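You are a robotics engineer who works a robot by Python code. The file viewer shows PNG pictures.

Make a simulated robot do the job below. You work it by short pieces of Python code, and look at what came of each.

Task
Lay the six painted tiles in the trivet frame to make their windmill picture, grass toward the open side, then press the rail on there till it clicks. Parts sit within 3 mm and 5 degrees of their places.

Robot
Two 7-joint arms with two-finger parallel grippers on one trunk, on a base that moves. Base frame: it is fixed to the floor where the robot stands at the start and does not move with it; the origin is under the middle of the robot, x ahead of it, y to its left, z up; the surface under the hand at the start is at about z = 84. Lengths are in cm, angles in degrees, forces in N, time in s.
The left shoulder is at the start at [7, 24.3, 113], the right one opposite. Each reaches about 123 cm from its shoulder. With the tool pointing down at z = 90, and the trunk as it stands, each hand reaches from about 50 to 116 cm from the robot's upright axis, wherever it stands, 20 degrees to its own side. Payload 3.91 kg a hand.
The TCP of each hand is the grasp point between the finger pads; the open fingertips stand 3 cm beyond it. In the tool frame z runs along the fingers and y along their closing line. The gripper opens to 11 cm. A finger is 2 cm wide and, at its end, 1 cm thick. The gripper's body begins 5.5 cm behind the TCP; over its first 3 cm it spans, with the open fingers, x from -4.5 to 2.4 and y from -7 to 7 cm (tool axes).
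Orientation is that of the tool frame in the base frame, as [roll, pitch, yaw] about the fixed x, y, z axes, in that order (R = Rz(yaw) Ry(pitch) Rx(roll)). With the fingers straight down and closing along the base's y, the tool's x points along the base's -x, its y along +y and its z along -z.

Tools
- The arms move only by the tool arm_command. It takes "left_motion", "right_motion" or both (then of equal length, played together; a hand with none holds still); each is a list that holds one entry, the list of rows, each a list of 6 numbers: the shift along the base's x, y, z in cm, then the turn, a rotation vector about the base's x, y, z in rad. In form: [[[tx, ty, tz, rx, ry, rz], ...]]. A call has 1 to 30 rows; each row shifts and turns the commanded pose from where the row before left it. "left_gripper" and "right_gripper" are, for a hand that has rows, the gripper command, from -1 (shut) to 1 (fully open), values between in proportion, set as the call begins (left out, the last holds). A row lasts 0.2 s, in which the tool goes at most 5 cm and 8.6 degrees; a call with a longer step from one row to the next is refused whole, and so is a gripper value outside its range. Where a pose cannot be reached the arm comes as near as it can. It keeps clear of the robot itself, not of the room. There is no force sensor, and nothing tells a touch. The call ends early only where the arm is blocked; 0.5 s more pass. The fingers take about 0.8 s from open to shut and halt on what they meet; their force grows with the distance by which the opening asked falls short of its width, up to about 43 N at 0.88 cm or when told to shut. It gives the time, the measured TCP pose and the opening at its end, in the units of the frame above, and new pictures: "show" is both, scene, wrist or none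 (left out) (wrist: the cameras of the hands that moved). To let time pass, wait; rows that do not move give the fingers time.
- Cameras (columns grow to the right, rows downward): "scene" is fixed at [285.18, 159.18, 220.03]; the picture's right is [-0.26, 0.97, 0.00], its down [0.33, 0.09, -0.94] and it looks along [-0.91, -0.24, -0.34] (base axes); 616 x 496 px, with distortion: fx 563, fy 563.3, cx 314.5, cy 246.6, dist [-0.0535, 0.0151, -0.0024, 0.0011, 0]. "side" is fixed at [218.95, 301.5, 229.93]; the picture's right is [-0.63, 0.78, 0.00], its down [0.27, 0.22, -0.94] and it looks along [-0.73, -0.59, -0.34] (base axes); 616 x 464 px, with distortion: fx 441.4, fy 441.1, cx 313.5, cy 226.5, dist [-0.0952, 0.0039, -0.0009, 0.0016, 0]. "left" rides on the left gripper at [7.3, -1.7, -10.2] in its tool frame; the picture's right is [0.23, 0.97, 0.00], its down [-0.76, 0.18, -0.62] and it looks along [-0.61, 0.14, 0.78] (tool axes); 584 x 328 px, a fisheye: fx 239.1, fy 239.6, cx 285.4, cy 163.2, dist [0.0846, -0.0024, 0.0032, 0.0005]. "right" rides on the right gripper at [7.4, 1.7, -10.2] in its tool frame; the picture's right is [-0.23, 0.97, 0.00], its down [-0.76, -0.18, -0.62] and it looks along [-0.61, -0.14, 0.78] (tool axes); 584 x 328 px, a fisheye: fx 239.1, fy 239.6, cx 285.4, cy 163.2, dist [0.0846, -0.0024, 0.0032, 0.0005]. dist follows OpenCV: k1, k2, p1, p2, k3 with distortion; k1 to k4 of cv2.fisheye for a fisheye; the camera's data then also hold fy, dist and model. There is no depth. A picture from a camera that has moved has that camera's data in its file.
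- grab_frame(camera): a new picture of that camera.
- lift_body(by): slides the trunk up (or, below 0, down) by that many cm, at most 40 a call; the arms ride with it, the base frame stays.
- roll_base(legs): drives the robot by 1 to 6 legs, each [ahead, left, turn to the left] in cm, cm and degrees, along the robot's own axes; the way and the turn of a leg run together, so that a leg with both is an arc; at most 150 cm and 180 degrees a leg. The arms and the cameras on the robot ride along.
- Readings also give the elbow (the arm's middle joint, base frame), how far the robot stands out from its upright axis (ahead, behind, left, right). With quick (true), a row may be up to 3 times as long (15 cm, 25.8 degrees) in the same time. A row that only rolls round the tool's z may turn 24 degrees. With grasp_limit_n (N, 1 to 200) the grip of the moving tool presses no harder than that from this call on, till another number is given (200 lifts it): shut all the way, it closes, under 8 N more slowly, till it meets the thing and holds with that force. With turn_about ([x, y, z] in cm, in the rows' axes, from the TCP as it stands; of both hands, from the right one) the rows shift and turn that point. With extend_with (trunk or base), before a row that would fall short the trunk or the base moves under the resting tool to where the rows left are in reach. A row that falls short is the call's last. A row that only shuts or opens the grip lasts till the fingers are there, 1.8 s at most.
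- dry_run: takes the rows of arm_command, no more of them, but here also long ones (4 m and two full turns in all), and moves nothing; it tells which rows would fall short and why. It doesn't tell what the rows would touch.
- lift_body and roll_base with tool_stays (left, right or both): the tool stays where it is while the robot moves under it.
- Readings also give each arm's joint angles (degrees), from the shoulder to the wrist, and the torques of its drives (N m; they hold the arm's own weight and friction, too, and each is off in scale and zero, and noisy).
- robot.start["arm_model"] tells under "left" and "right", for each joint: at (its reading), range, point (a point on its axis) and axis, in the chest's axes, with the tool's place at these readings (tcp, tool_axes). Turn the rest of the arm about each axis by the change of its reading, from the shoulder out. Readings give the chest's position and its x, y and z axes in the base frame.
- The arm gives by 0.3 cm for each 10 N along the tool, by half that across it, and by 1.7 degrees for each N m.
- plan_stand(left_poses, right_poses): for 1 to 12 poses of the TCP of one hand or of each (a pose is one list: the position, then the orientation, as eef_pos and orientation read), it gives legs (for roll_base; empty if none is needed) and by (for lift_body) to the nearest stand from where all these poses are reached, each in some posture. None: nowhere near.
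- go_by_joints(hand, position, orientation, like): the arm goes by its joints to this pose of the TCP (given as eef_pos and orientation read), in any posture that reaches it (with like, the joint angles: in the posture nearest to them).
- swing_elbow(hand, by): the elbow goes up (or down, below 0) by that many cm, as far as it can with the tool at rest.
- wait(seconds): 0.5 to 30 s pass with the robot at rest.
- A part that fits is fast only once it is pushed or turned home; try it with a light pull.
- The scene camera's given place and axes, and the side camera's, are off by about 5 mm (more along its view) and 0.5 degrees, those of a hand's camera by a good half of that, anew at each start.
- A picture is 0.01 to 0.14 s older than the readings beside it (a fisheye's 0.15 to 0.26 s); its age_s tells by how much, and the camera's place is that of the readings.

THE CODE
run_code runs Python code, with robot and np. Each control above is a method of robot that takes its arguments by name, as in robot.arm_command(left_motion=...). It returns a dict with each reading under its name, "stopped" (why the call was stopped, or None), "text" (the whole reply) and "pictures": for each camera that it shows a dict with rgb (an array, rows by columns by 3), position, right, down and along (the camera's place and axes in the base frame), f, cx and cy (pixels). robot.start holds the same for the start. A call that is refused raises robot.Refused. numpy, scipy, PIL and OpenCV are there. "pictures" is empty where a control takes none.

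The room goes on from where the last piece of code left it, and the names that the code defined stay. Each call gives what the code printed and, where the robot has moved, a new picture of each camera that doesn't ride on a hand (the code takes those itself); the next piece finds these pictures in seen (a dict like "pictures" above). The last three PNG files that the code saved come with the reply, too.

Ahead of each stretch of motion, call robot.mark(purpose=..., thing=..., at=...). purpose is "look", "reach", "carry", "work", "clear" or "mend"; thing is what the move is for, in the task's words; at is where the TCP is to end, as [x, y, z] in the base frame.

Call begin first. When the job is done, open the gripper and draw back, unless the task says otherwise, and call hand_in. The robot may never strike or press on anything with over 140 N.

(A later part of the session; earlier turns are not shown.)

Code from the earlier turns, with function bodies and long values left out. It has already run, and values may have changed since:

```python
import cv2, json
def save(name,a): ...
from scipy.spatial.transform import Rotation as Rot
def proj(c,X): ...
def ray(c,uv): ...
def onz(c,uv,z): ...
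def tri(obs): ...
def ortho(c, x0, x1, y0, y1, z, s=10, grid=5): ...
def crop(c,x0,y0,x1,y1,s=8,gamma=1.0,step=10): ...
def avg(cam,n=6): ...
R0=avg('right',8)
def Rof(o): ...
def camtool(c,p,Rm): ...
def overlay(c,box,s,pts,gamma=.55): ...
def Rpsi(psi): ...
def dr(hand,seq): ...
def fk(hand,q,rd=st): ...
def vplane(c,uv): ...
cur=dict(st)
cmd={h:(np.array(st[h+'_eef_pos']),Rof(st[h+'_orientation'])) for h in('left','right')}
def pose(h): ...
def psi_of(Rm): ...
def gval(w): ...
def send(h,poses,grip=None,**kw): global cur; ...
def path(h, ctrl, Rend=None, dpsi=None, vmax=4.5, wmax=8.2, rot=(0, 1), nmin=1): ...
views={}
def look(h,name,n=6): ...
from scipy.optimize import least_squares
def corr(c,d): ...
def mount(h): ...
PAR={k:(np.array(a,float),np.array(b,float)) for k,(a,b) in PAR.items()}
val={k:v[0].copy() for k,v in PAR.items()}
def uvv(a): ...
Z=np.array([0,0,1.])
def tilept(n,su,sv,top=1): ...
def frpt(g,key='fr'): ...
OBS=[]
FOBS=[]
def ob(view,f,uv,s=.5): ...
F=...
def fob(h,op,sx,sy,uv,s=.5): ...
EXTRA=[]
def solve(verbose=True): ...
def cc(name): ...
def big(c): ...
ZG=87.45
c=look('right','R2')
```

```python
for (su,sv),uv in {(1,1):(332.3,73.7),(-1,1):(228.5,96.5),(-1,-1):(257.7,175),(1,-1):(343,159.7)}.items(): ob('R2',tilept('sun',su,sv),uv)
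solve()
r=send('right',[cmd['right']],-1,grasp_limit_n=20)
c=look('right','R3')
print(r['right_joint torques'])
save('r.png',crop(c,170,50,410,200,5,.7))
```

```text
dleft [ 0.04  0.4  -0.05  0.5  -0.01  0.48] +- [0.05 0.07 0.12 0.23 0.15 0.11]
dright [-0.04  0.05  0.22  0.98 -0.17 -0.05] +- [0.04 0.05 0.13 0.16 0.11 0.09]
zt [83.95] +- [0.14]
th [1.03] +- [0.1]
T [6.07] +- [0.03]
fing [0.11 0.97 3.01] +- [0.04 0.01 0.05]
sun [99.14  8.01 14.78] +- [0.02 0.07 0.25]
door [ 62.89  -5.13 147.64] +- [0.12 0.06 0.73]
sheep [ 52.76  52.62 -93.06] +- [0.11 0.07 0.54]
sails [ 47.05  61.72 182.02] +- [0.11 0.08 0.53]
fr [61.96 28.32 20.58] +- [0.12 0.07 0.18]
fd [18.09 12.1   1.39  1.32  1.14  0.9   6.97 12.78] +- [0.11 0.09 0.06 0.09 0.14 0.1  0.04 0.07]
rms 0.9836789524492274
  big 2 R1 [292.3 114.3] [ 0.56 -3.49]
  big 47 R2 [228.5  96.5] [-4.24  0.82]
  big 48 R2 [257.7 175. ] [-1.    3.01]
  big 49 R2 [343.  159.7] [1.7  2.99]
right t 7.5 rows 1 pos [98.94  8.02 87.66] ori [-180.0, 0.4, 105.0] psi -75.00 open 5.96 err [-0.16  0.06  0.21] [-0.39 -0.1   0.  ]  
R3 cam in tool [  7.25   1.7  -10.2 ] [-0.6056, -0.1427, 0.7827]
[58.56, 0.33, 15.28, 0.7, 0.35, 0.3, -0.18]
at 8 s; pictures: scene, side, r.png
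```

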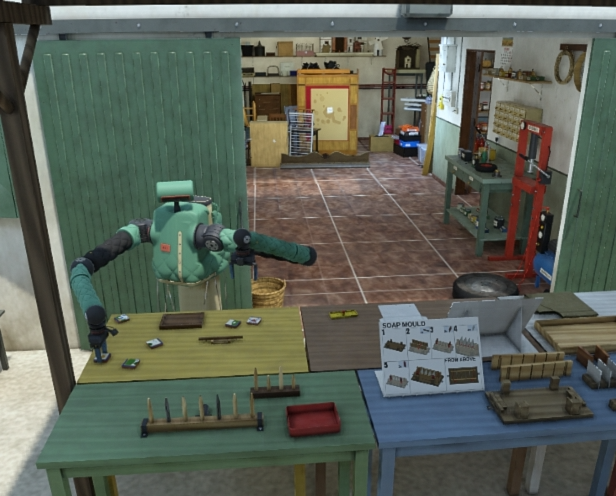

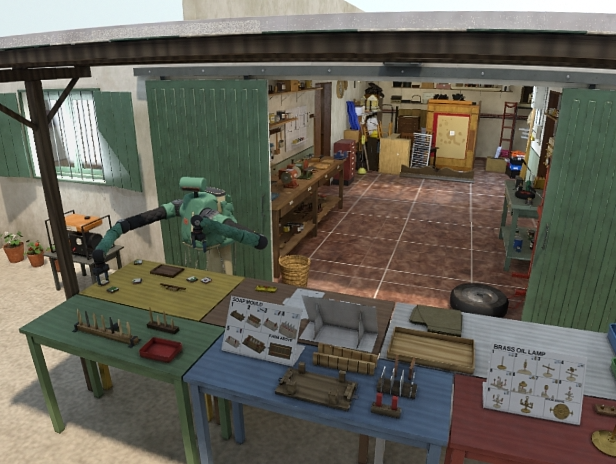

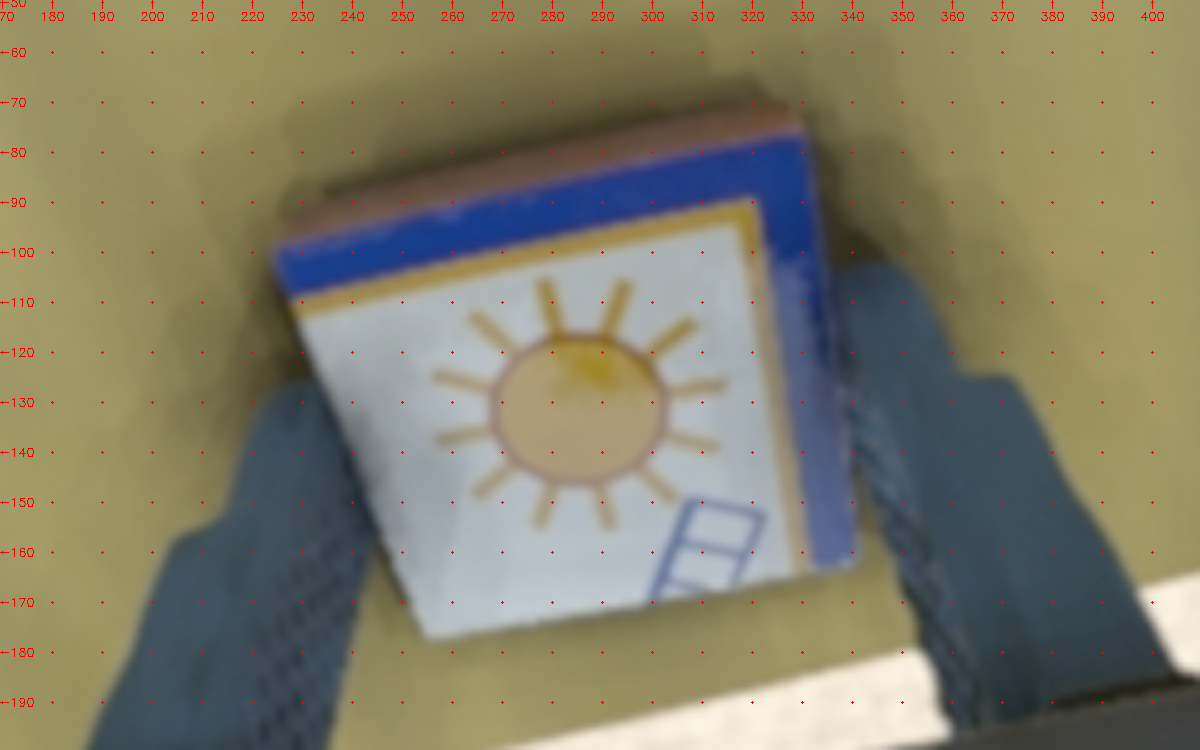

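```python
for n in('R0','R1','R2','R3'): print(n,views[n]['age_s'],views[n]['sd'],views[n]['position'])
g=robot.grab_frame(camera='right');print(g['text'],g['pictures']['right']['age_s'],g['pictures']['right']['position'],np.abs(g['pictures']['right']['rgb'].astype(float)-views['R3']['rgb']).mean())
def pnp(c,uv,T=6.0,x0=None):
    # corners in order (1,1),(-1,1),(-1,-1),(1,-1)
    Q=np.array([[1,1,0],[-1,1,0],[-1,-1,0],[1,-1,0]])*T/2
    def res(x): return (proj(c,Q@Rot.from_euler('xyz',x[3:],degrees=True).as_matrix().T+x[:3])-np.array(uv)).ravel()
    s=least_squares(res,x0);return s.x,np.abs(s.fun).max()
d0=np.array([-0.09,-0.12,0.25,0.34,-0.02,0.02])
for n,uv in [('R1',[(341.7,29.5),(270.5,51.3),(292.3,114.3),(355.7,96.5)]),('R2',[(332.3,73.7),(228.5,96.5),(257.7,175),(343,159.7)]),('R3',[(330.7,75.5),(224,99),(254.8,178),(341.5,162.7)])]:
    print(n,*pnp(corr(views[n],d0),uv,6.0,[99,8,85.3,0,0,15]))
```

```text
R0 0.245 3.4250626647706457 [ 46.38   9.32 125.54]
R1 0.258 2.9368583309366048 [ 96.94  14.35 105.83]
R2 0.236 4.396907218325487 [98.74 15.48 97.79]
R3 0.261 3.5316840798534748 [98.69 15.53 97.81]
taken 0.261 [98.69 15.53 97.81] 1.6188015090767347
R1 [99.09  8.04 85.57 -1.99  1.16 14.81] 0.1933214720071419
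R2 [99.16  7.94 84.74 -1.06  0.38 14.61] 0.20751831919795904
R3 [98.98  7.95 85.19 -0.63  0.25 14.61] 0.15069691279421704
at 8 s; pictures: none, as the robot has not moved
```

```python
OBS[:]=[o for o in OBS if o[0] not in('R1','R2')]
for (su,sv),uv in {(1,1):(330.7,75.5),(-1,1):(224,99),(-1,-1):(254.8,178),(1,-1):(341.5,162.7)}.items(): ob('R3',tilept('sun',su,sv),uv)
PAR['T']=(np.array([6.0]),np.array([.03]));PAR['th']=(np.array([1.2]),np.array([.1]))
solve()
def look(h,name,n=8,wait=True):
    global cur
    if wait: cur=robot.wait(seconds=.5)
    c=avg(h,n);c['hand']=h;c['tp'],c['tR']=pose(h);c['open']=cur[h+'_opening'];c['cmd']=cmd[h];views[name]=c
    t=camtool(c,*pose(h));print(name,'tcp',c['tp'],cur[h+'_orientation'],'cam in tool',t['position'],t['along'].round(4).tolist())
    return c
def FW(a,b,z,key='fr'):
    u,v=uvv(val[key][2]);return np.r_[val[key][:2],z]+a*u+b*v
tgt=FW(-5.0,5.7,91.0);print(tgt)
robot.mark(purpose='carry',thing='sun tile',at=list(map(float,FW(-5.0,6.0,88.55))))
psi=val['fr'][2]-90
r=send('right',path('right',[cmd['right'][0]+8*Z,tgt+7*Z,tgt],Rpsi(psi),psi+75,rot=(.15,.9)))
c=look('right','R4')
save('r.png',big(c));save('l.png',crop(c,100,0,440,200,4,.6))
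g=robot.grab_frame(camera='left')['pictures']['left'];print(g['position'],g['along'].round(4).tolist(),cur['left_eef_pos'])
```

```text
dleft [ 0.05  0.27 -0.    0.04 -0.06  0.26] +- [0.05 0.06 0.12 0.19 0.15 0.11]
dright [-0.07 -0.14  0.26  0.22 -0.06 -0.11] +- [0.04 0.06 0.13 0.19 0.14 0.1 ]
zt [83.91] +- [0.16]
th [1.23] +- [0.09]
T [6.05] +- [0.03]
fing [0.08 0.97 2.99] +- [0.04 0.01 0.05]
sun [98.99  7.91 14.75] +- [0.02 0.09 0.25]
door [ 63.39  -5.16 147.44] +- [0.16 0.12 1.1 ]
sheep [ 52.97  52.6  -93.12] +- [0.11 0.07 0.54]
sails [ 47.23  61.66 182.2 ] +- [0.11 0.08 0.52]
fr [62.31 28.29 20.7 ] +- [0.13 0.08 0.18]
fd [18.14 12.13  1.39  1.31  1.14  0.94  7.   12.79] +- [0.11 0.09 0.06 0.09 0.14 0.1  0.04 0.07]
rms 0.5894102983345539
[55.61 31.85 91.  ]
right t 10.9 rows 14 pos [55.39 31.59 90.9 ] ori [179.8, 0.2, 110.5] psi -69.50 open 5.93 err [-0.22 -0.26 -0.1 ] [-0.12 -0.26 -0.2 ]  
R4 tcp [55.41 31.57 90.9 ] [179.8, 0.2, 110.5] cam in tool [  7.32   1.57 -10.42] [-0.6058, -0.1439, 0.7825]
[ 40.31  55.86 120.78] [0.6058, 0.1415, -0.7829] [47.66, 57.68, 110.6]
at 11 s; pictures: scene, side, r.png, l.png
```

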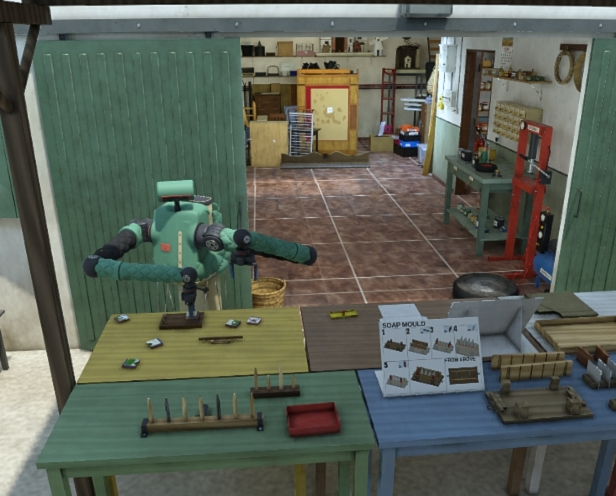

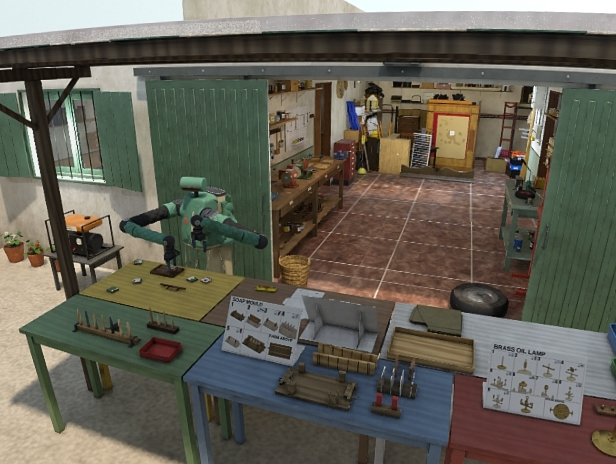

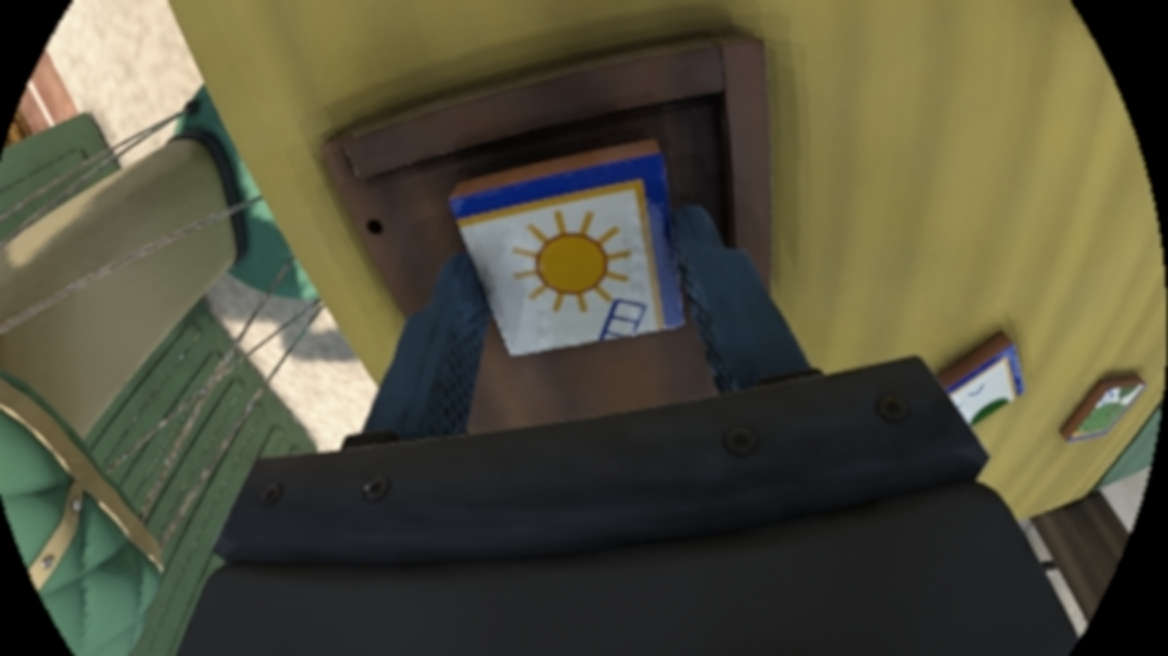

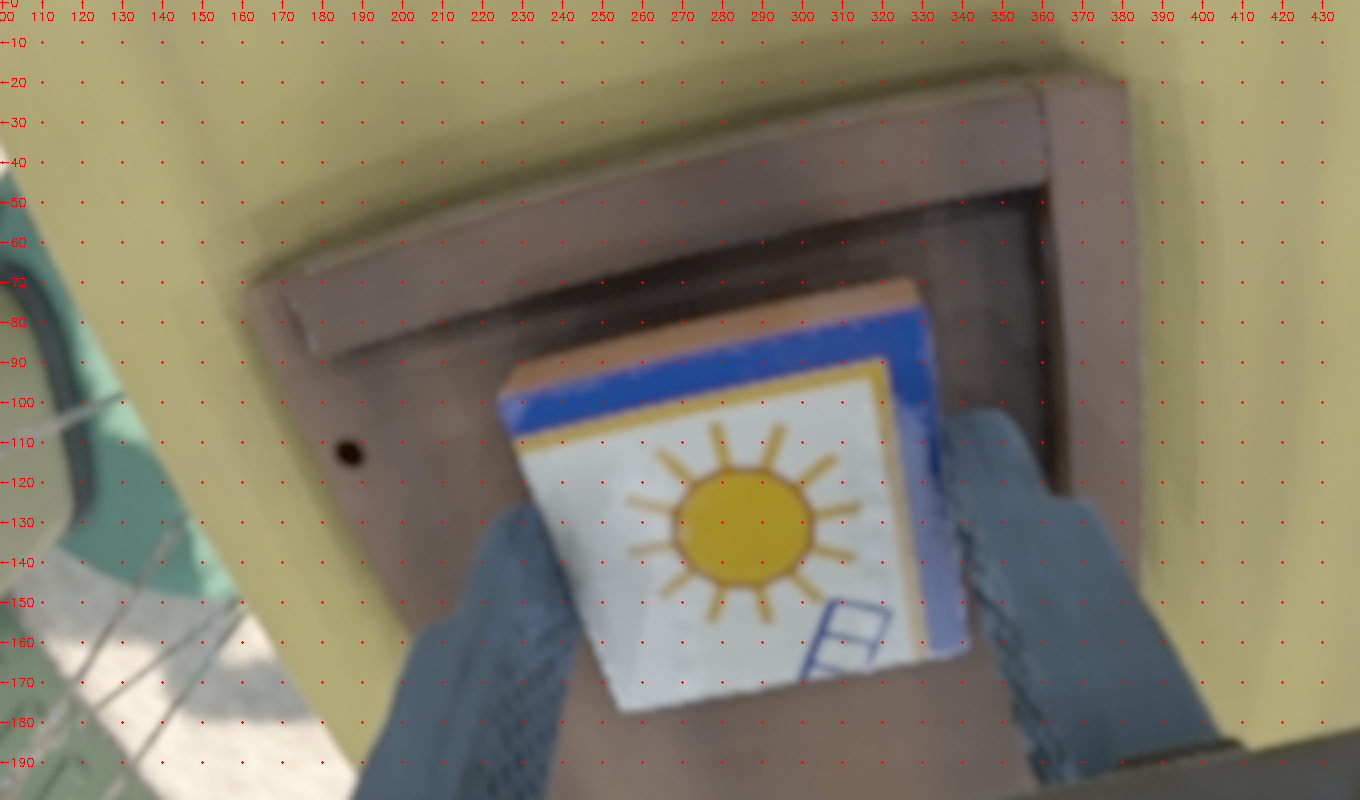

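```python
def enh(c,box,s,lo=10,hi=130,lines=None,g=.8):
    d=dict(c);d['rgb']=np.clip((c['rgb'].astype(float)-lo)/(hi-lo)*255,0,255).astype(np.uint8)
    im=crop(d,*box,s,g)
    for line in lines or []:
        line=np.array(line,float);pts=np.concatenate([np.linspace(line[i],line[i+1],12) for i in range(len(line)-1)])
        q=(proj(c,pts)-np.array(box[:2])+.5)*s
        cv2.polylines(im,[np.round(q*16).astype(np.int32)],False,(0,255,255),1,cv2.LINE_AA,4)
    return im
save('l.png',enh(c,(150,55,240,135),12));save('r.png',enh(c,(310,8,400,100),12))
```

```text
at 11 s; pictures: l.png, r.png
```

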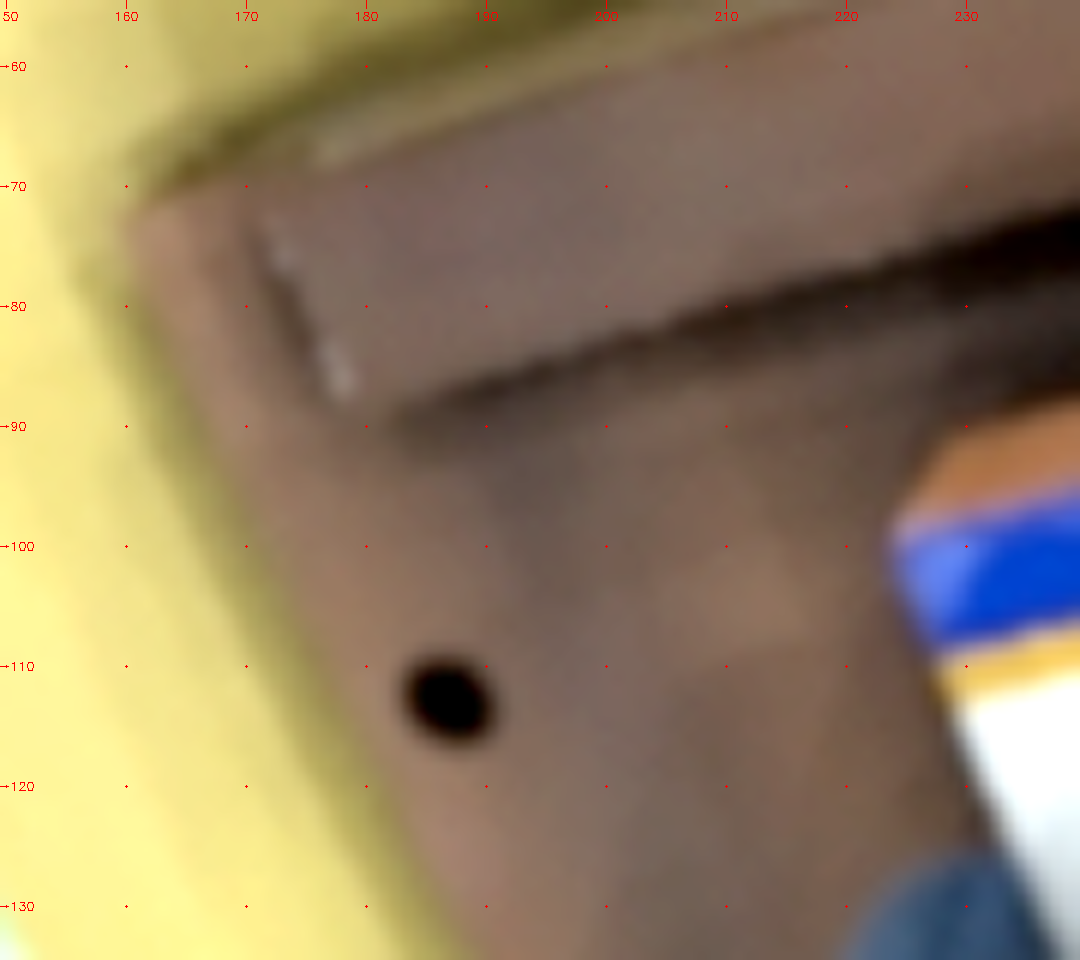

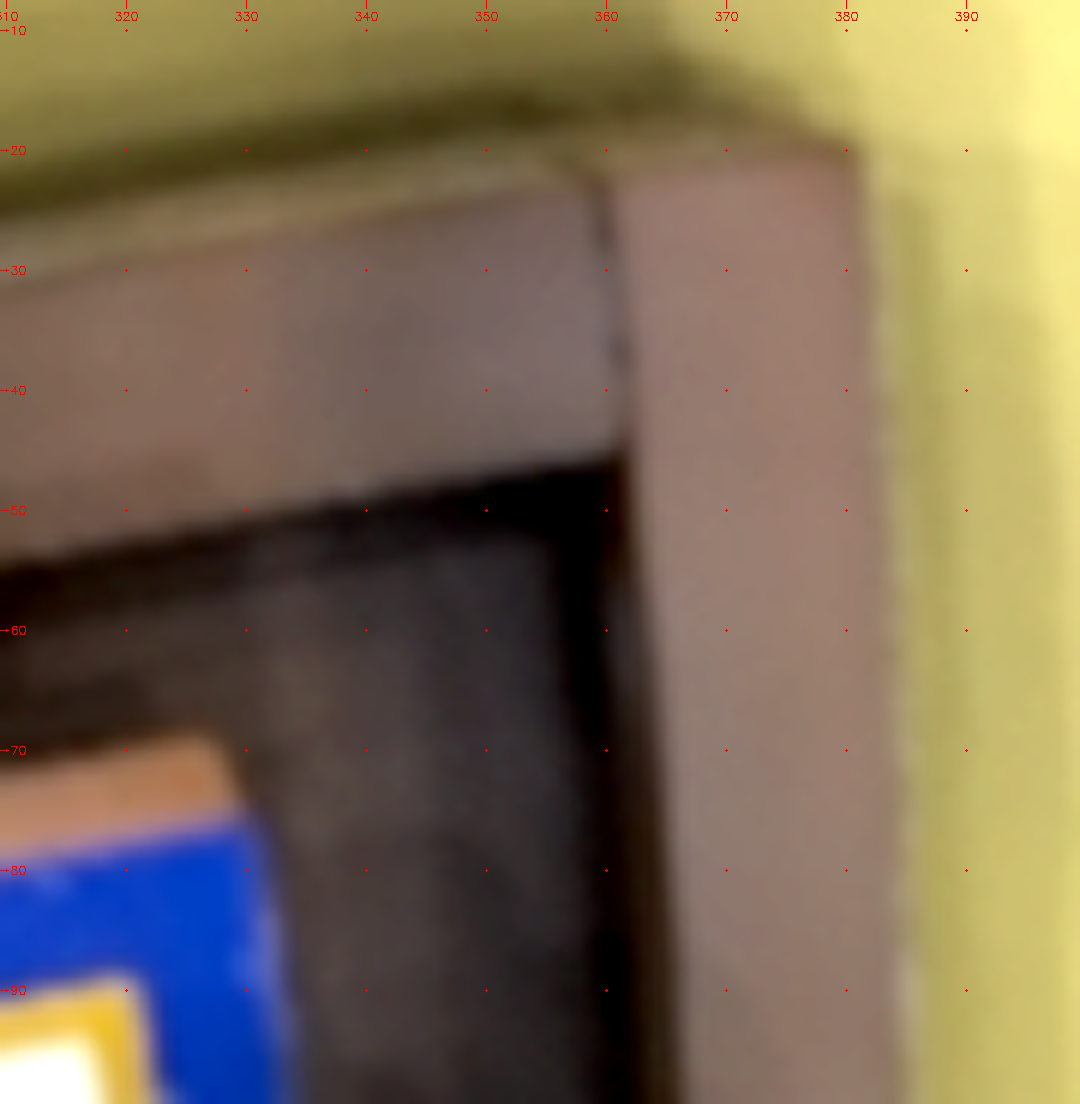

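```python
for k,uv,s in [('holeL',(186.9,112.9),.25),('FL',(159.7,72.2),.6),('ELo',(170.7,70.3),.7),('ELi',(178,90.3),.7),('BLi',(362.3,45),.5),('BLo',(381.3,19.8),.5),('BLob',(370,16.5),1.5)]: ob('R4',frpt(F[k]),uv,s)
def lob(view,f1,f2,uv,s=.5):
    d=None
    def e(p):
        c=corr(views[view],p['d'+views[view]['hand']]);n=np.cross(f1(p)-c['position'],f2(p)-c['position']);n/=np.linalg.norm(n)
        return (dc@np.array([c['right'],c['down'],c['along']]))@n*245/s
    c0=dict(views[view]);c0['right'],c0['down'],c0['along']=np.eye(3);dc=ray(c0,uv)
    e.view=view;EXTRA.append(e)
lob('R4',frpt(F['ELi']),frpt(F['BLi']),[(230,72.3),(310,54.5),(340,48.7)])
lob('R4',frpt(F['ELo']),frpt(F['BLo']),[(200,61.3),(310,31.7),(340,25.5)])
lob('R4',frpt(F['BLi']),frpt(F['BRi']),[(366.3,95)]);lob('R4',frpt(F['BLo']),frpt(F['BRo']),[(385.3,95)])
solve();print([e(val) for e in EXTRA])
def toF(X,key='fr'):
    u,v=uvv(val[key][2]);d=np.asarray(X)-np.r_[val[key][:2],0];return np.stack([d@u,d@v,d@Z],-1)
uvs=[(330.7,75.5),(223.6,98.6),(254.8,177.7),(341.5,162.3)]
x,e=pnp(cc('R4'),uvs,6.03,[55,31,88,0,0,20]);print(x,e,toF(x[:3]),'tcp',toF(views['R4']['tp']))
x3,e=pnp(cc('R3'),[(330.7,75.5),(224,99),(254.8,178),(341.5,162.7)],6.03,[99,8,85,0,0,15]);print(x3,e)
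```

```text
dleft [ 0.1   0.26  0.09  0.02 -0.2   0.18] +- [0.04 0.05 0.09 0.15 0.11 0.09]
dright [-0.1  -0.16  0.4   0.22  0.11 -0.09] +- [0.04 0.05 0.1  0.14 0.12 0.09]
zt [83.93] +- [0.13]
th [1.18] +- [0.09]
T [6.02] +- [0.03]
fing [0.04 0.96 2.98] +- [0.03 0.01 0.05]
sun [99.    7.88 14.81] +- [0.02 0.07 0.25]
door [ 63.46  -5.04 147.51] +- [0.13 0.11 1.1 ]
sheep [ 53.02  52.57 -93.02] +- [0.07 0.05 0.55]
sails [ 47.29  61.61 182.2 ] +- [0.08 0.06 0.52]
fr [62.39 28.33 20.59] +- [0.03 0.05 0.14]
fd [18.25 12.17  1.35  1.31  1.27  0.89  7.01 12.86] +- [0.07 0.07 0.02 0.06 0.11 0.07 0.03 0.06]
rms 0.6813581279664256
[array([-2.73,  0.33,  0.27]), array([ 0.79,  0.29, -0.7 ]), array([-0.45]), array([-0.38])]
[55.33 31.44 88.48 -0.15 -0.14 20.19] 0.27714034401908805 [-5.51  5.39 88.48] tcp [-5.39  5.48 90.9 ]
[99.01  7.83 85.01 -0.75  0.25 14.78] 0.1506959511355035
at 11 s; pictures: none, as the robot has not moved
```

```python
def tcp_from_cam(c):
    m=mount(c['hand']);A=np.array([c['right'],c['down'],c['along']]).T;B=np.array([m['right'],m['down'],m['along']]).T
    Rm=Rot.from_matrix(A@np.linalg.inv(B)).as_matrix();return c['position']-Rm@m['position'],Rm
def rep(n):
    c=views[n];p,Rm=tcp_from_cam(c);print(n,'tcp(cam)',p,'-cmd',p-c['cmd'][0],np.degrees(Rot.from_matrix(Rm@c['cmd'][1].T).as_rotvec()))
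for n in('R2','R3','R4'): rep(n)
def shiftF(h,du,dv,dz=0):
    u,v=uvv(val['fr'][2]);return cmd[h][0]+du*u+dv*v+dz*Z
def RzD(a): return Rot.from_euler('z',a,degrees=True).as_matrix()
t=shiftF('right',.65,.5,-2.05)
r=send('right',path('right',[t+1.6*Z,t],RzD(.4)@cmd['right'][1],vmax=1.0,rot=(0,.5)))
c=look('right','R5');rep('R5')
def framelines(key='fr'):
    g=lambda *ks:[frpt(F[k],key)(val) for k in ks]
    return [g('ELo','ELi','BLi','BRi','ERi','ERo','BRo','BLo','ELo'),g('FL','FR')]
save('l.png',enh(c,(140,10,420,190),5,10,170,framelines()));save('r.png',enh(c,(140,10,420,190),5,10,170))
print(toF(pnp(cc('R5'),uvs,6.03,[55,31,88,0,0,20])[0][:3]))
```

```text
R2 tcp(cam) [99.02  7.94 87.55] -cmd [-0.08 -0.02  0.1 ] [-0.07  0.12 -0.04]
R3 tcp(cam) [99.01  7.94 87.6 ] -cmd [-0.09 -0.02  0.15] [-0.33 -0.04  0.02]
R4 tcp(cam) [55.32 31.52 91.07] -cmd [-0.29 -0.33  0.07] [-0.09 -0.2  -0.28]
right t 12.6 rows 4 pos [55.97 32.39 88.87] ori [179.9, 0.1, 111.0] psi -69.00 open 5.93 err [-0.08 -0.16 -0.08] [-0.06 -0.13 -0.1 ]  
R5 tcp [55.98 32.38 88.9 ] [179.9, 0.1, 111.0] cam in tool [  7.47   1.57 -10.28] [-0.6054, -0.1425, 0.7831]
R5 tcp(cam) [55.85 32.48 88.92] -cmd [-0.2  -0.07 -0.03] [ 0.   -0.08 -0.08]
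[-4.69  6.11 86.33]
at 13 s; pictures: scene, side, l.png, r.png
```

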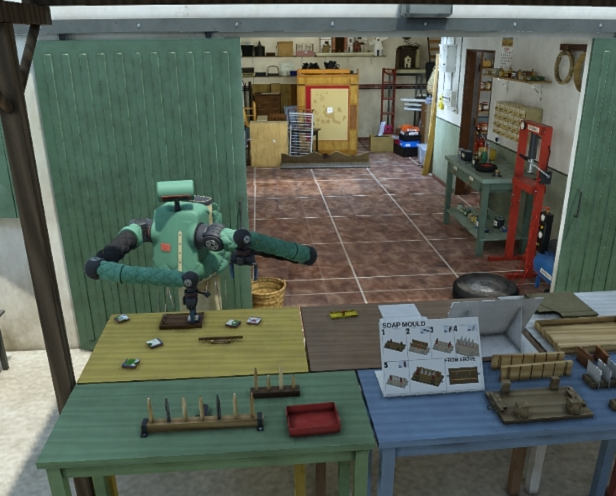

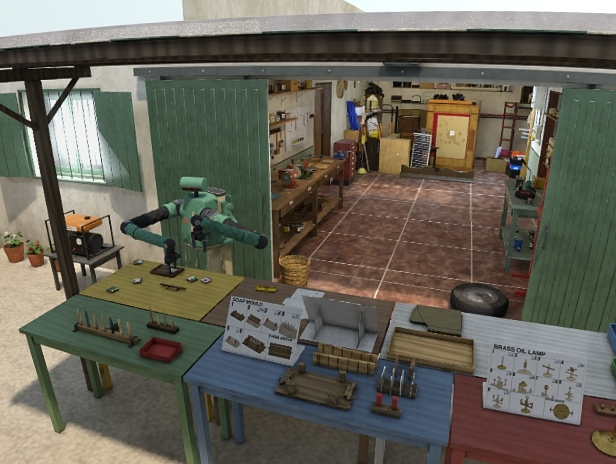

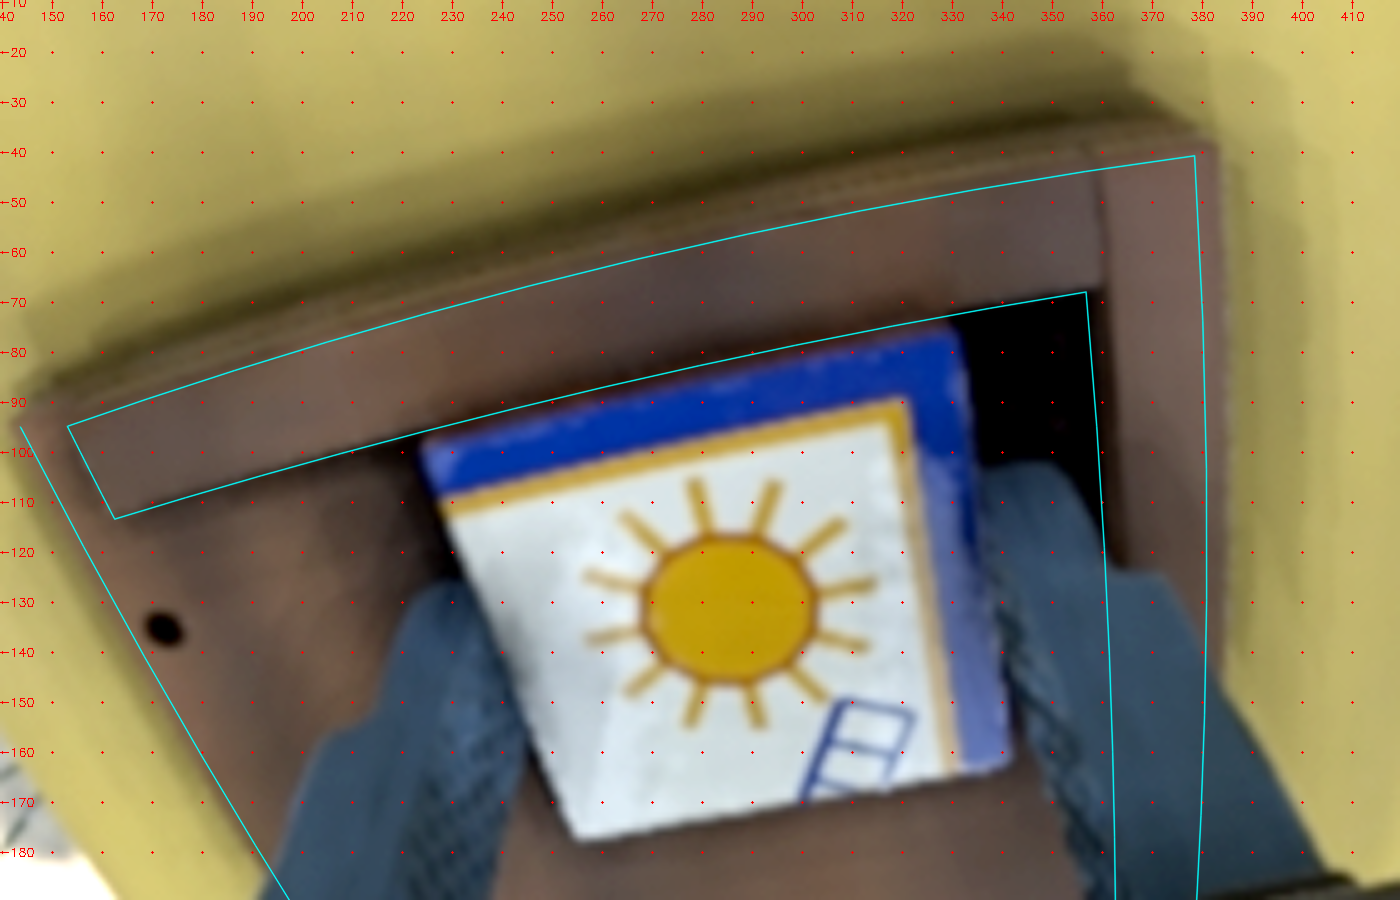

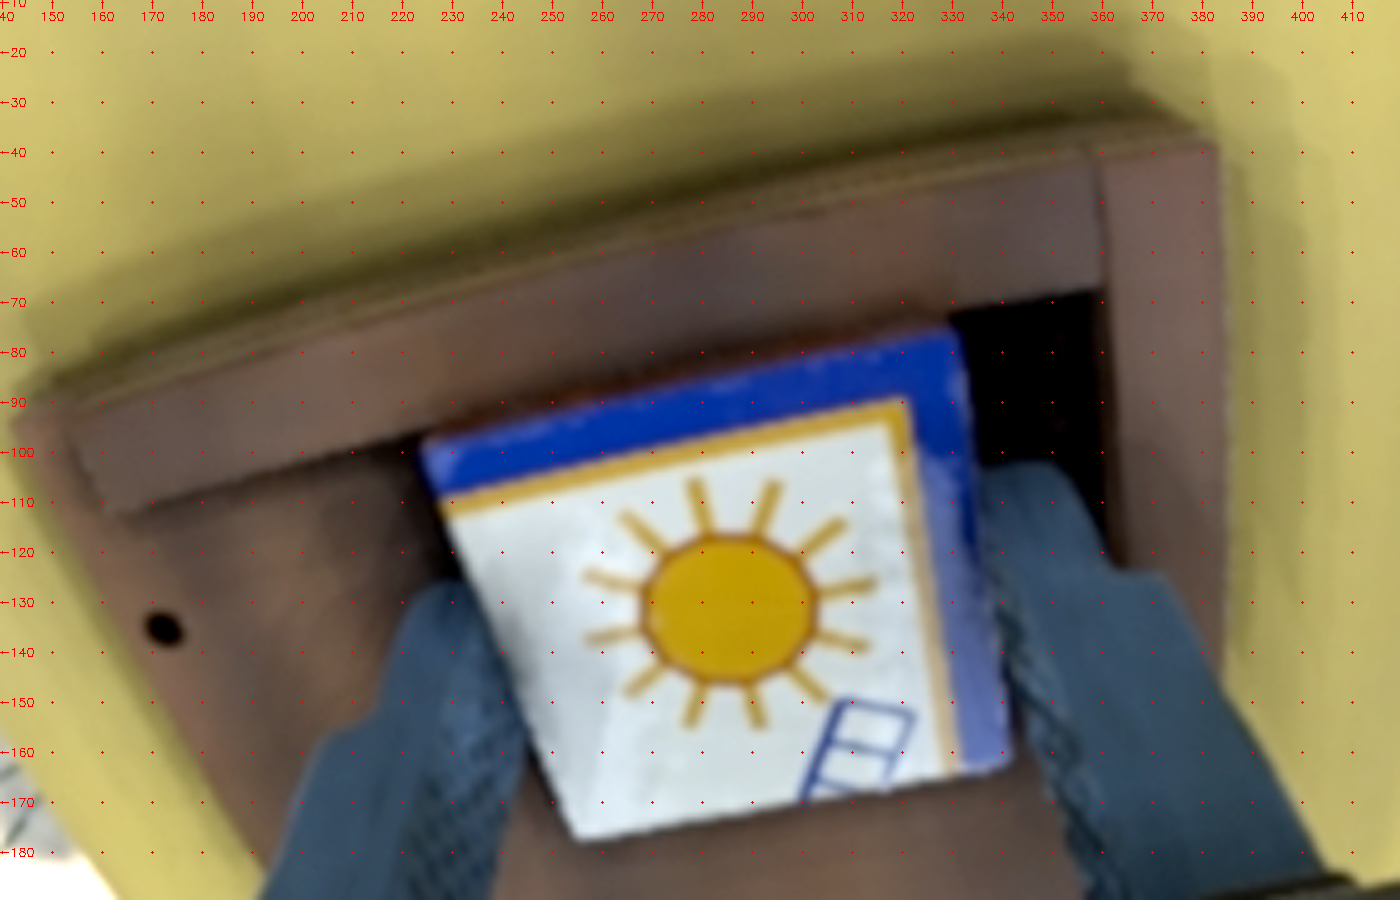

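```python
def camp(n,p):
    c=corr(views[n],p['d'+views[n]['hand']])
    return corr(c,p['v'+n]) if 'v'+n in p else c
def addview(n,s=.08,a=.08):
    PAR['v'+n]=(np.zeros(6),np.array([s,s,s,a,a,a]));val['v'+n]=np.zeros(6)
LOBS=[];EXTRA.clear()
def lob(view,f1,f2,uv,s=.5):
    c0=dict(views[view]);c0['right'],c0['down'],c0['along']=np.eye(3);LOBS.append((view,f1,f2,ray(c0,uv),s))
def lres(c,a,b,dc,s):
    n=np.cross(a-c['position'],b-c['position']);n/=np.linalg.norm(n)
    return (dc@np.array([c['right'],c['down'],c['along']]))@n*245/s
def solve(verbose=True,free=None):
    keys=list(free or PAR);sz=np.cumsum([0]+[len(PAR[k][0]) for k in keys]);M={h:mount(h) for h in('left','right')}
    un=lambda x:{k:x[sz[i]:sz[i+1]] for i,k in enumerate(keys)}
    cache={}
    def res(x):
        p=dict(val);p.update(un(x));C={}
        for n in {o[0] for o in OBS+LOBS}:
            key=(n,p['d'+views[n]['hand']].tobytes(),p['v'+n].tobytes() if 'v'+n in p else 0)
            if key not in cache: cache[key]=camp(n,p)
            C[n]=cache[key]
        CM={h:corr(M[h],p['d'+h]) for h in M}
        r=[(proj(C[n],f(p))-uv)/s for n,f,uv,s in OBS]
        r+=[(proj(CM[h],[sx*p['fing'][1],sy*(op/2+p['fing'][0]),p['fing'][2]])-uv)/s for h,op,sx,sy,uv,s in FOBS]
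        r+=[lres(C[n],f1(p),f2(p),dc,s) for n,f1,f2,dc,s in LOBS]
        r+=[np.atleast_1d(e(p)) for e in EXTRA]
        r+=[(p[k]-PAR[k][0])/PAR[k][1] for k in keys]
        return np.concatenate(r)
    s=least_squares(res,np.concatenate([val.get(k,PAR[k][0]) for k in keys]),loss='soft_l1',f_scale=2,xtol=1e-5,ftol=1e-5,x_scale='jac')
    val.update(un(s.x));sd=un(np.sqrt(np.diag(np.linalg.inv(s.jac.T@s.jac))))
    if verbose:
        for k in keys:
            if k[0]!='v' or verbose>1: print(k,val[k],'+-',sd[k])
        n=len(OBS)+len(FOBS);rr=s.fun[:2*n].reshape(-1,2);print('rms',np.sqrt((rr**2).mean()))
        for i in np.where(np.abs(rr).max(1)>2.2)[0]: print('  big',i,(OBS+FOBS)[i][0],(OBS[i][2] if i<len(OBS) else FOBS[i-len(OBS)][4]),rr[i])
def cc(n): return camp(n,val)
for n in('L0','R0','R3','R4','R5'): addview(n)
lob('R4',frpt(F['ELi']),frpt(F['BLi']),[(230,72.3),(310,54.5),(340,48.7)])
lob('R4',frpt(F['ELo']),frpt(F['BLo']),[(200,61.3),(310,31.7),(340,25.5)])
lob('R4',frpt(F['BLi']),frpt(F['BRi']),[(366.3,95)]);lob('R4',frpt(F['BLo']),frpt(F['BRo']),[(385.3,95)])
for k,uv,s in [('holeL',(172.3,135.3),.3),('FL',(141.7,94),.8),('ELo',(152.5,93),.9),('ELi',(161.5,112.5),.8),('BLi',(360.5,66.8),.5),('BLo',(382.8,37.7),.5)]: ob('R5',frpt(F[k]),uv,s)
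lob('R5',frpt(F['ELi']),frpt(F['BLi']),[(200,101.3),(340,70.7)])
lob('R5',frpt(F['BLi']),frpt(F['BRi']),[(363,115)]);lob('R5',frpt(F['BLo']),frpt(F['BRo']),[(385,115)])
import time;t0=time.time();solve(2);print(time.time()-t0)
x=pnp(cc('R5'),uvs,6.02,[55,31,88,0,0,20])[0];print(toF(x[:3]),x[3:]-[0,0,val['fr'][2]])
save('l.png',enh(cc('R5'),(200,50,380,130),8,0,110,framelines()));save('r.png',enh(c,(200,50,380,130),8,0,110))
```

```text
dleft [ 0.08  0.25  0.08 -0.   -0.14  0.21] +- [0.05 0.06 0.1  0.18 0.15 0.11]
dright [-0.09 -0.14  0.38  0.26  0.08 -0.09] +- [0.05 0.06 0.11 0.18 0.15 0.1 ]
zt [83.95] +- [0.15]
th [1.22] +- [0.09]
T [6.03] +- [0.03]
fing [0.05 0.96 2.99] +- [0.03 0.01 0.05]
sun [99.01  7.86 14.8 ] +- [0.09 0.12 0.27]
door [ 63.4   -4.98 147.45] +- [0.14 0.14 1.08]
sheep [ 53.    52.63 -93.08] +- [0.09 0.08 0.54]
sails [ 47.28  61.66 182.21] +- [0.09 0.09 0.52]
fr [62.37 28.36 20.59] +- [0.07 0.07 0.14]
fd [18.21 12.13  1.36  1.33  1.2   0.88  7.   12.83] +- [0.08 0.07 0.02 0.05 0.11 0.07 0.03 0.06]
vL0 [ 0.04  0.01 -0.    0.01 -0.   -0.01] +- [0.07 0.07 0.07 0.08 0.08 0.07]
vR0 [ 0.04 -0.01  0.02  0.01  0.01  0.03] +- [0.08 0.07 0.08 0.08 0.08 0.07]
vR3 [ 0.    0.05 -0.07 -0.   -0.   -0.  ] +- [0.08 0.08 0.08 0.08 0.08 0.08]
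vR4 [ 0.   -0.07  0.08  0.01  0.03 -0.03] +- [0.06 0.06 0.06 0.08 0.08 0.07]
vR5 [-0.03  0.09  0.02 -0.02 -0.02  0.  ] +- [0.06 0.06 0.06 0.08 0.08 0.07]
rms 0.6226041662578009
5.399708271026611
[-4.73  6.02 86.42] [ 0.03 -0.03  0.17]
at 13 s; pictures: l.png, r.png
```

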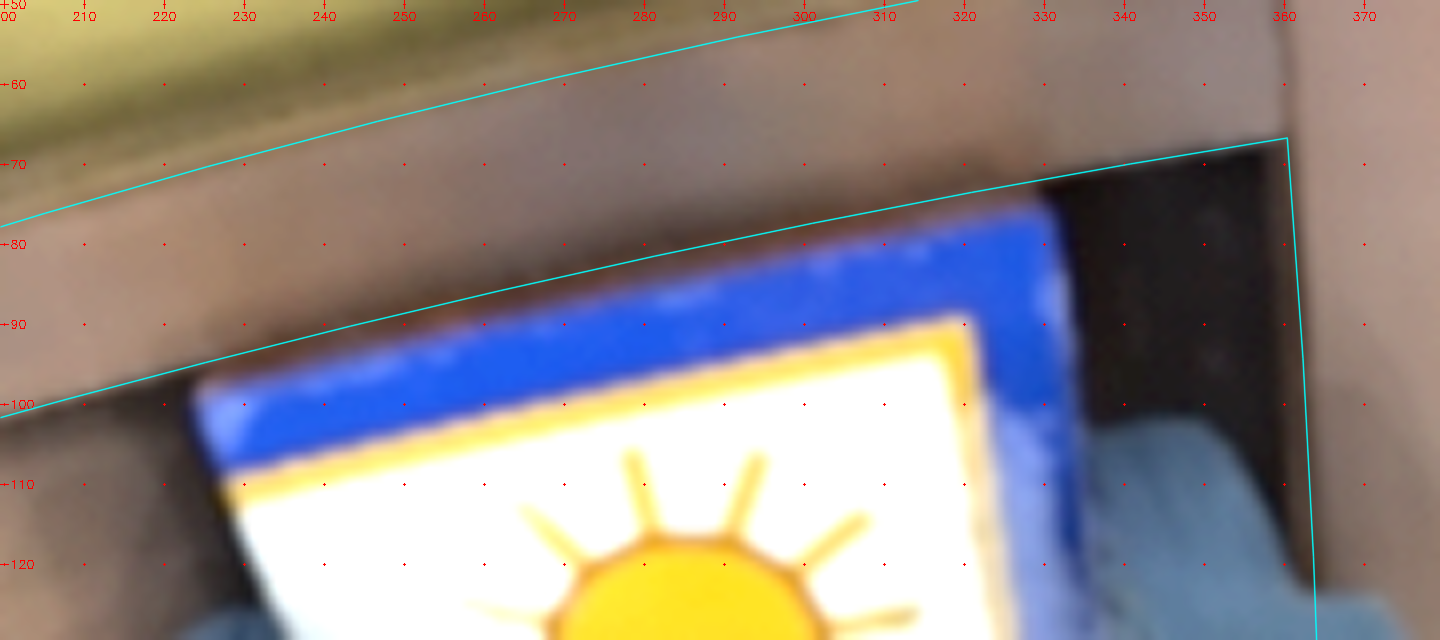

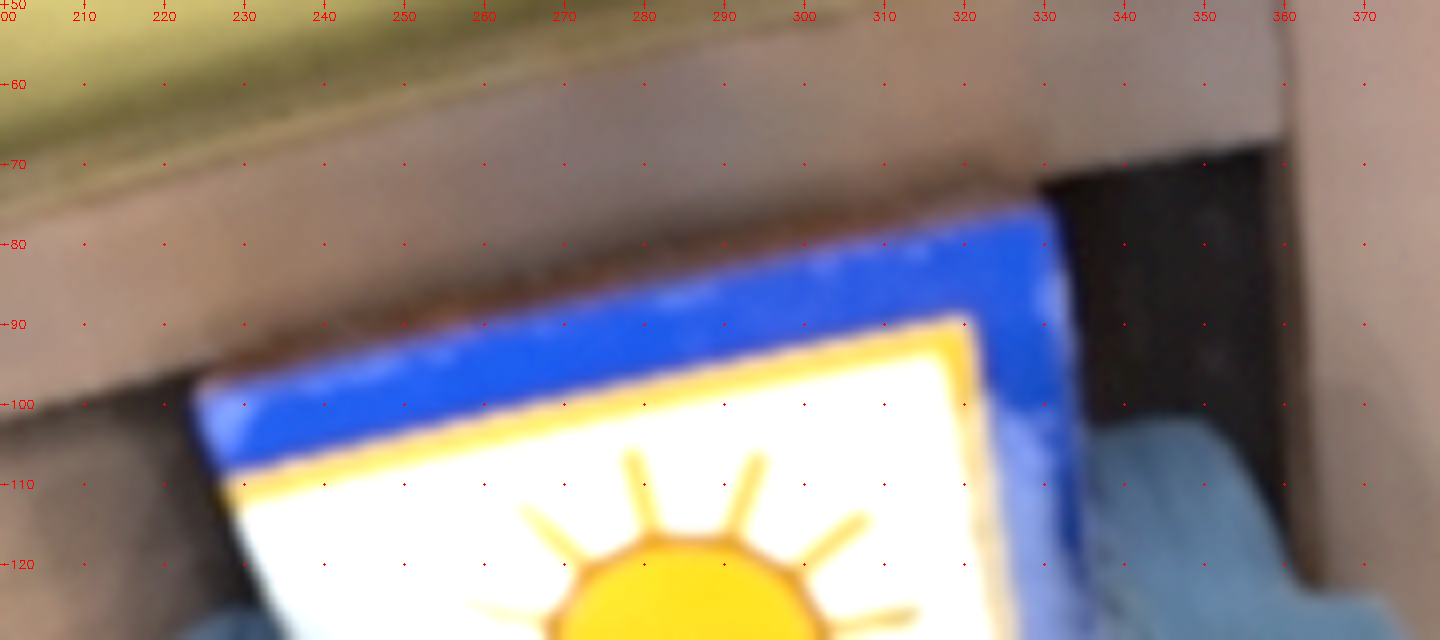

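```python
def tiltposes(h,dist,op=6.7,ang=12,dz=-.15):
    p0,R0_=cmd[h];u,v=uvv(val['fr'][2])
    loc=np.array([0,-op/2,3.]);piv=p0+R0_@loc;out=[]
    def at(a,du,z):
        Rm=Rot.from_rotvec(-v*np.radians(a)).as_matrix()@R0_;return (piv+du*u+z*Z-Rm@loc,Rm)
    for a in(.3,.7,1): out.append(at(ang*a,0,dz*a))
    for f in(.15,.45,.72,.9,.97,1): out.append(at(ang,dist*f,dz))
    return out
r=send('right',[(shiftF('right',0,.1,-.18),cmd['right'][1])])
r=send('right',[cmd['right']],gval(6.7))
c=look('right','R6')
save('l.png',enh(c,(140,10,420,190),5,10,170))
```

```text
right t 13.6 rows 1 pos [55.95 32.41 88.85] ori [180.0, 0.2, 110.9] psi -69.10 open 5.93 err [-0.06 -0.23  0.08] [-0.19 -0.07 -0.2 ]  
right t 14.4 rows 1 pos [55.89 32.55 88.67] ori [-179.9, 0.3, 111.0] psi -69.00 open 6.76 err [-0.12 -0.09 -0.1 ] [-0.32 -0.01 -0.1 ]  
R6 tcp [55.9  32.55 88.68] [-179.9, 0.3, 111.0] cam in tool [  7.34   1.76 -10.31] [-0.6063, -0.1409, 0.7826]
at 15 s; pictures: scene, side, l.png
```

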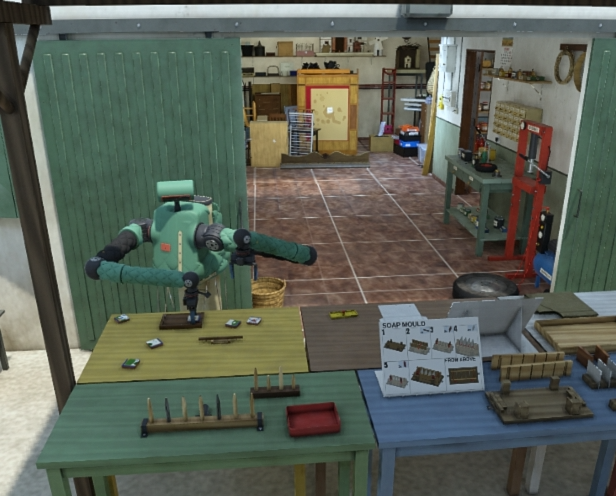

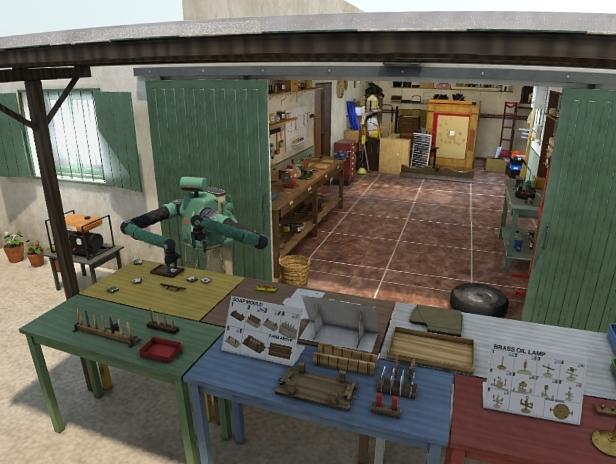

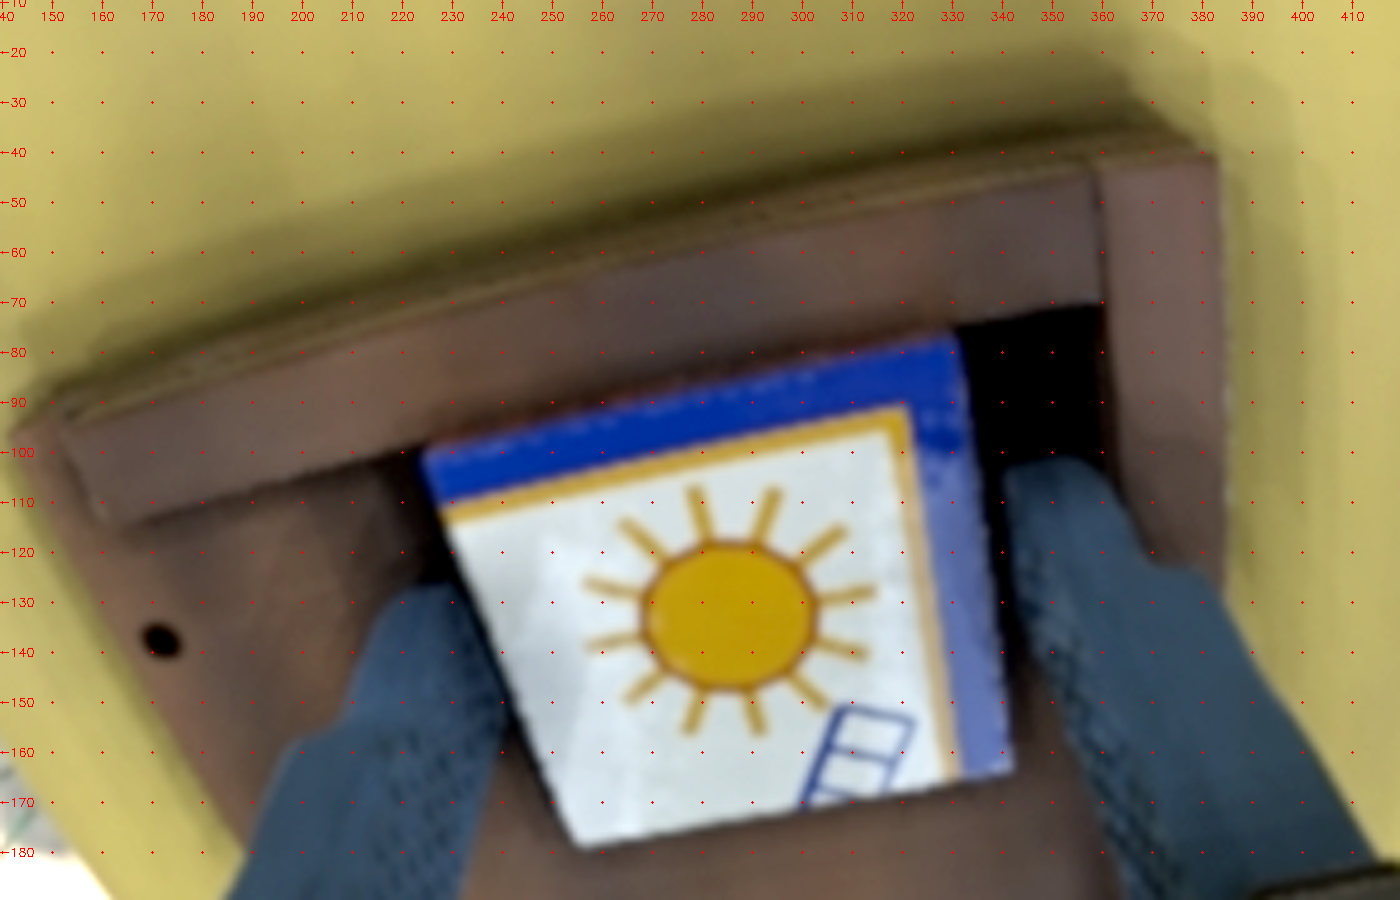

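```python
robot.mark(purpose='work',thing='sun tile',at=list(map(float,FW(-3.7,6.1,89.2))))
ps=tiltposes('right',2.12,6.76)
r=send('right',ps)
c=look('right','R7')
save('l.png',enh(c,(120,0,420,190),4,10,170))
```

```text
right t 16.8 rows 9 pos [57.06 33.03 89.17] ori [168.3, 0.1, 111.0] psi -69.00 open 6.75 err [-0.28 -0.11 -0.09] [-0.1   0.28 -0.09]  
R7 tcp [57.07 33.02 89.14] [168.3, 0.1, 111.0] cam in tool [  7.27   1.8  -10.51] [-0.6058, -0.1412, 0.783]
at 17 s; pictures: scene, side, l.png
```

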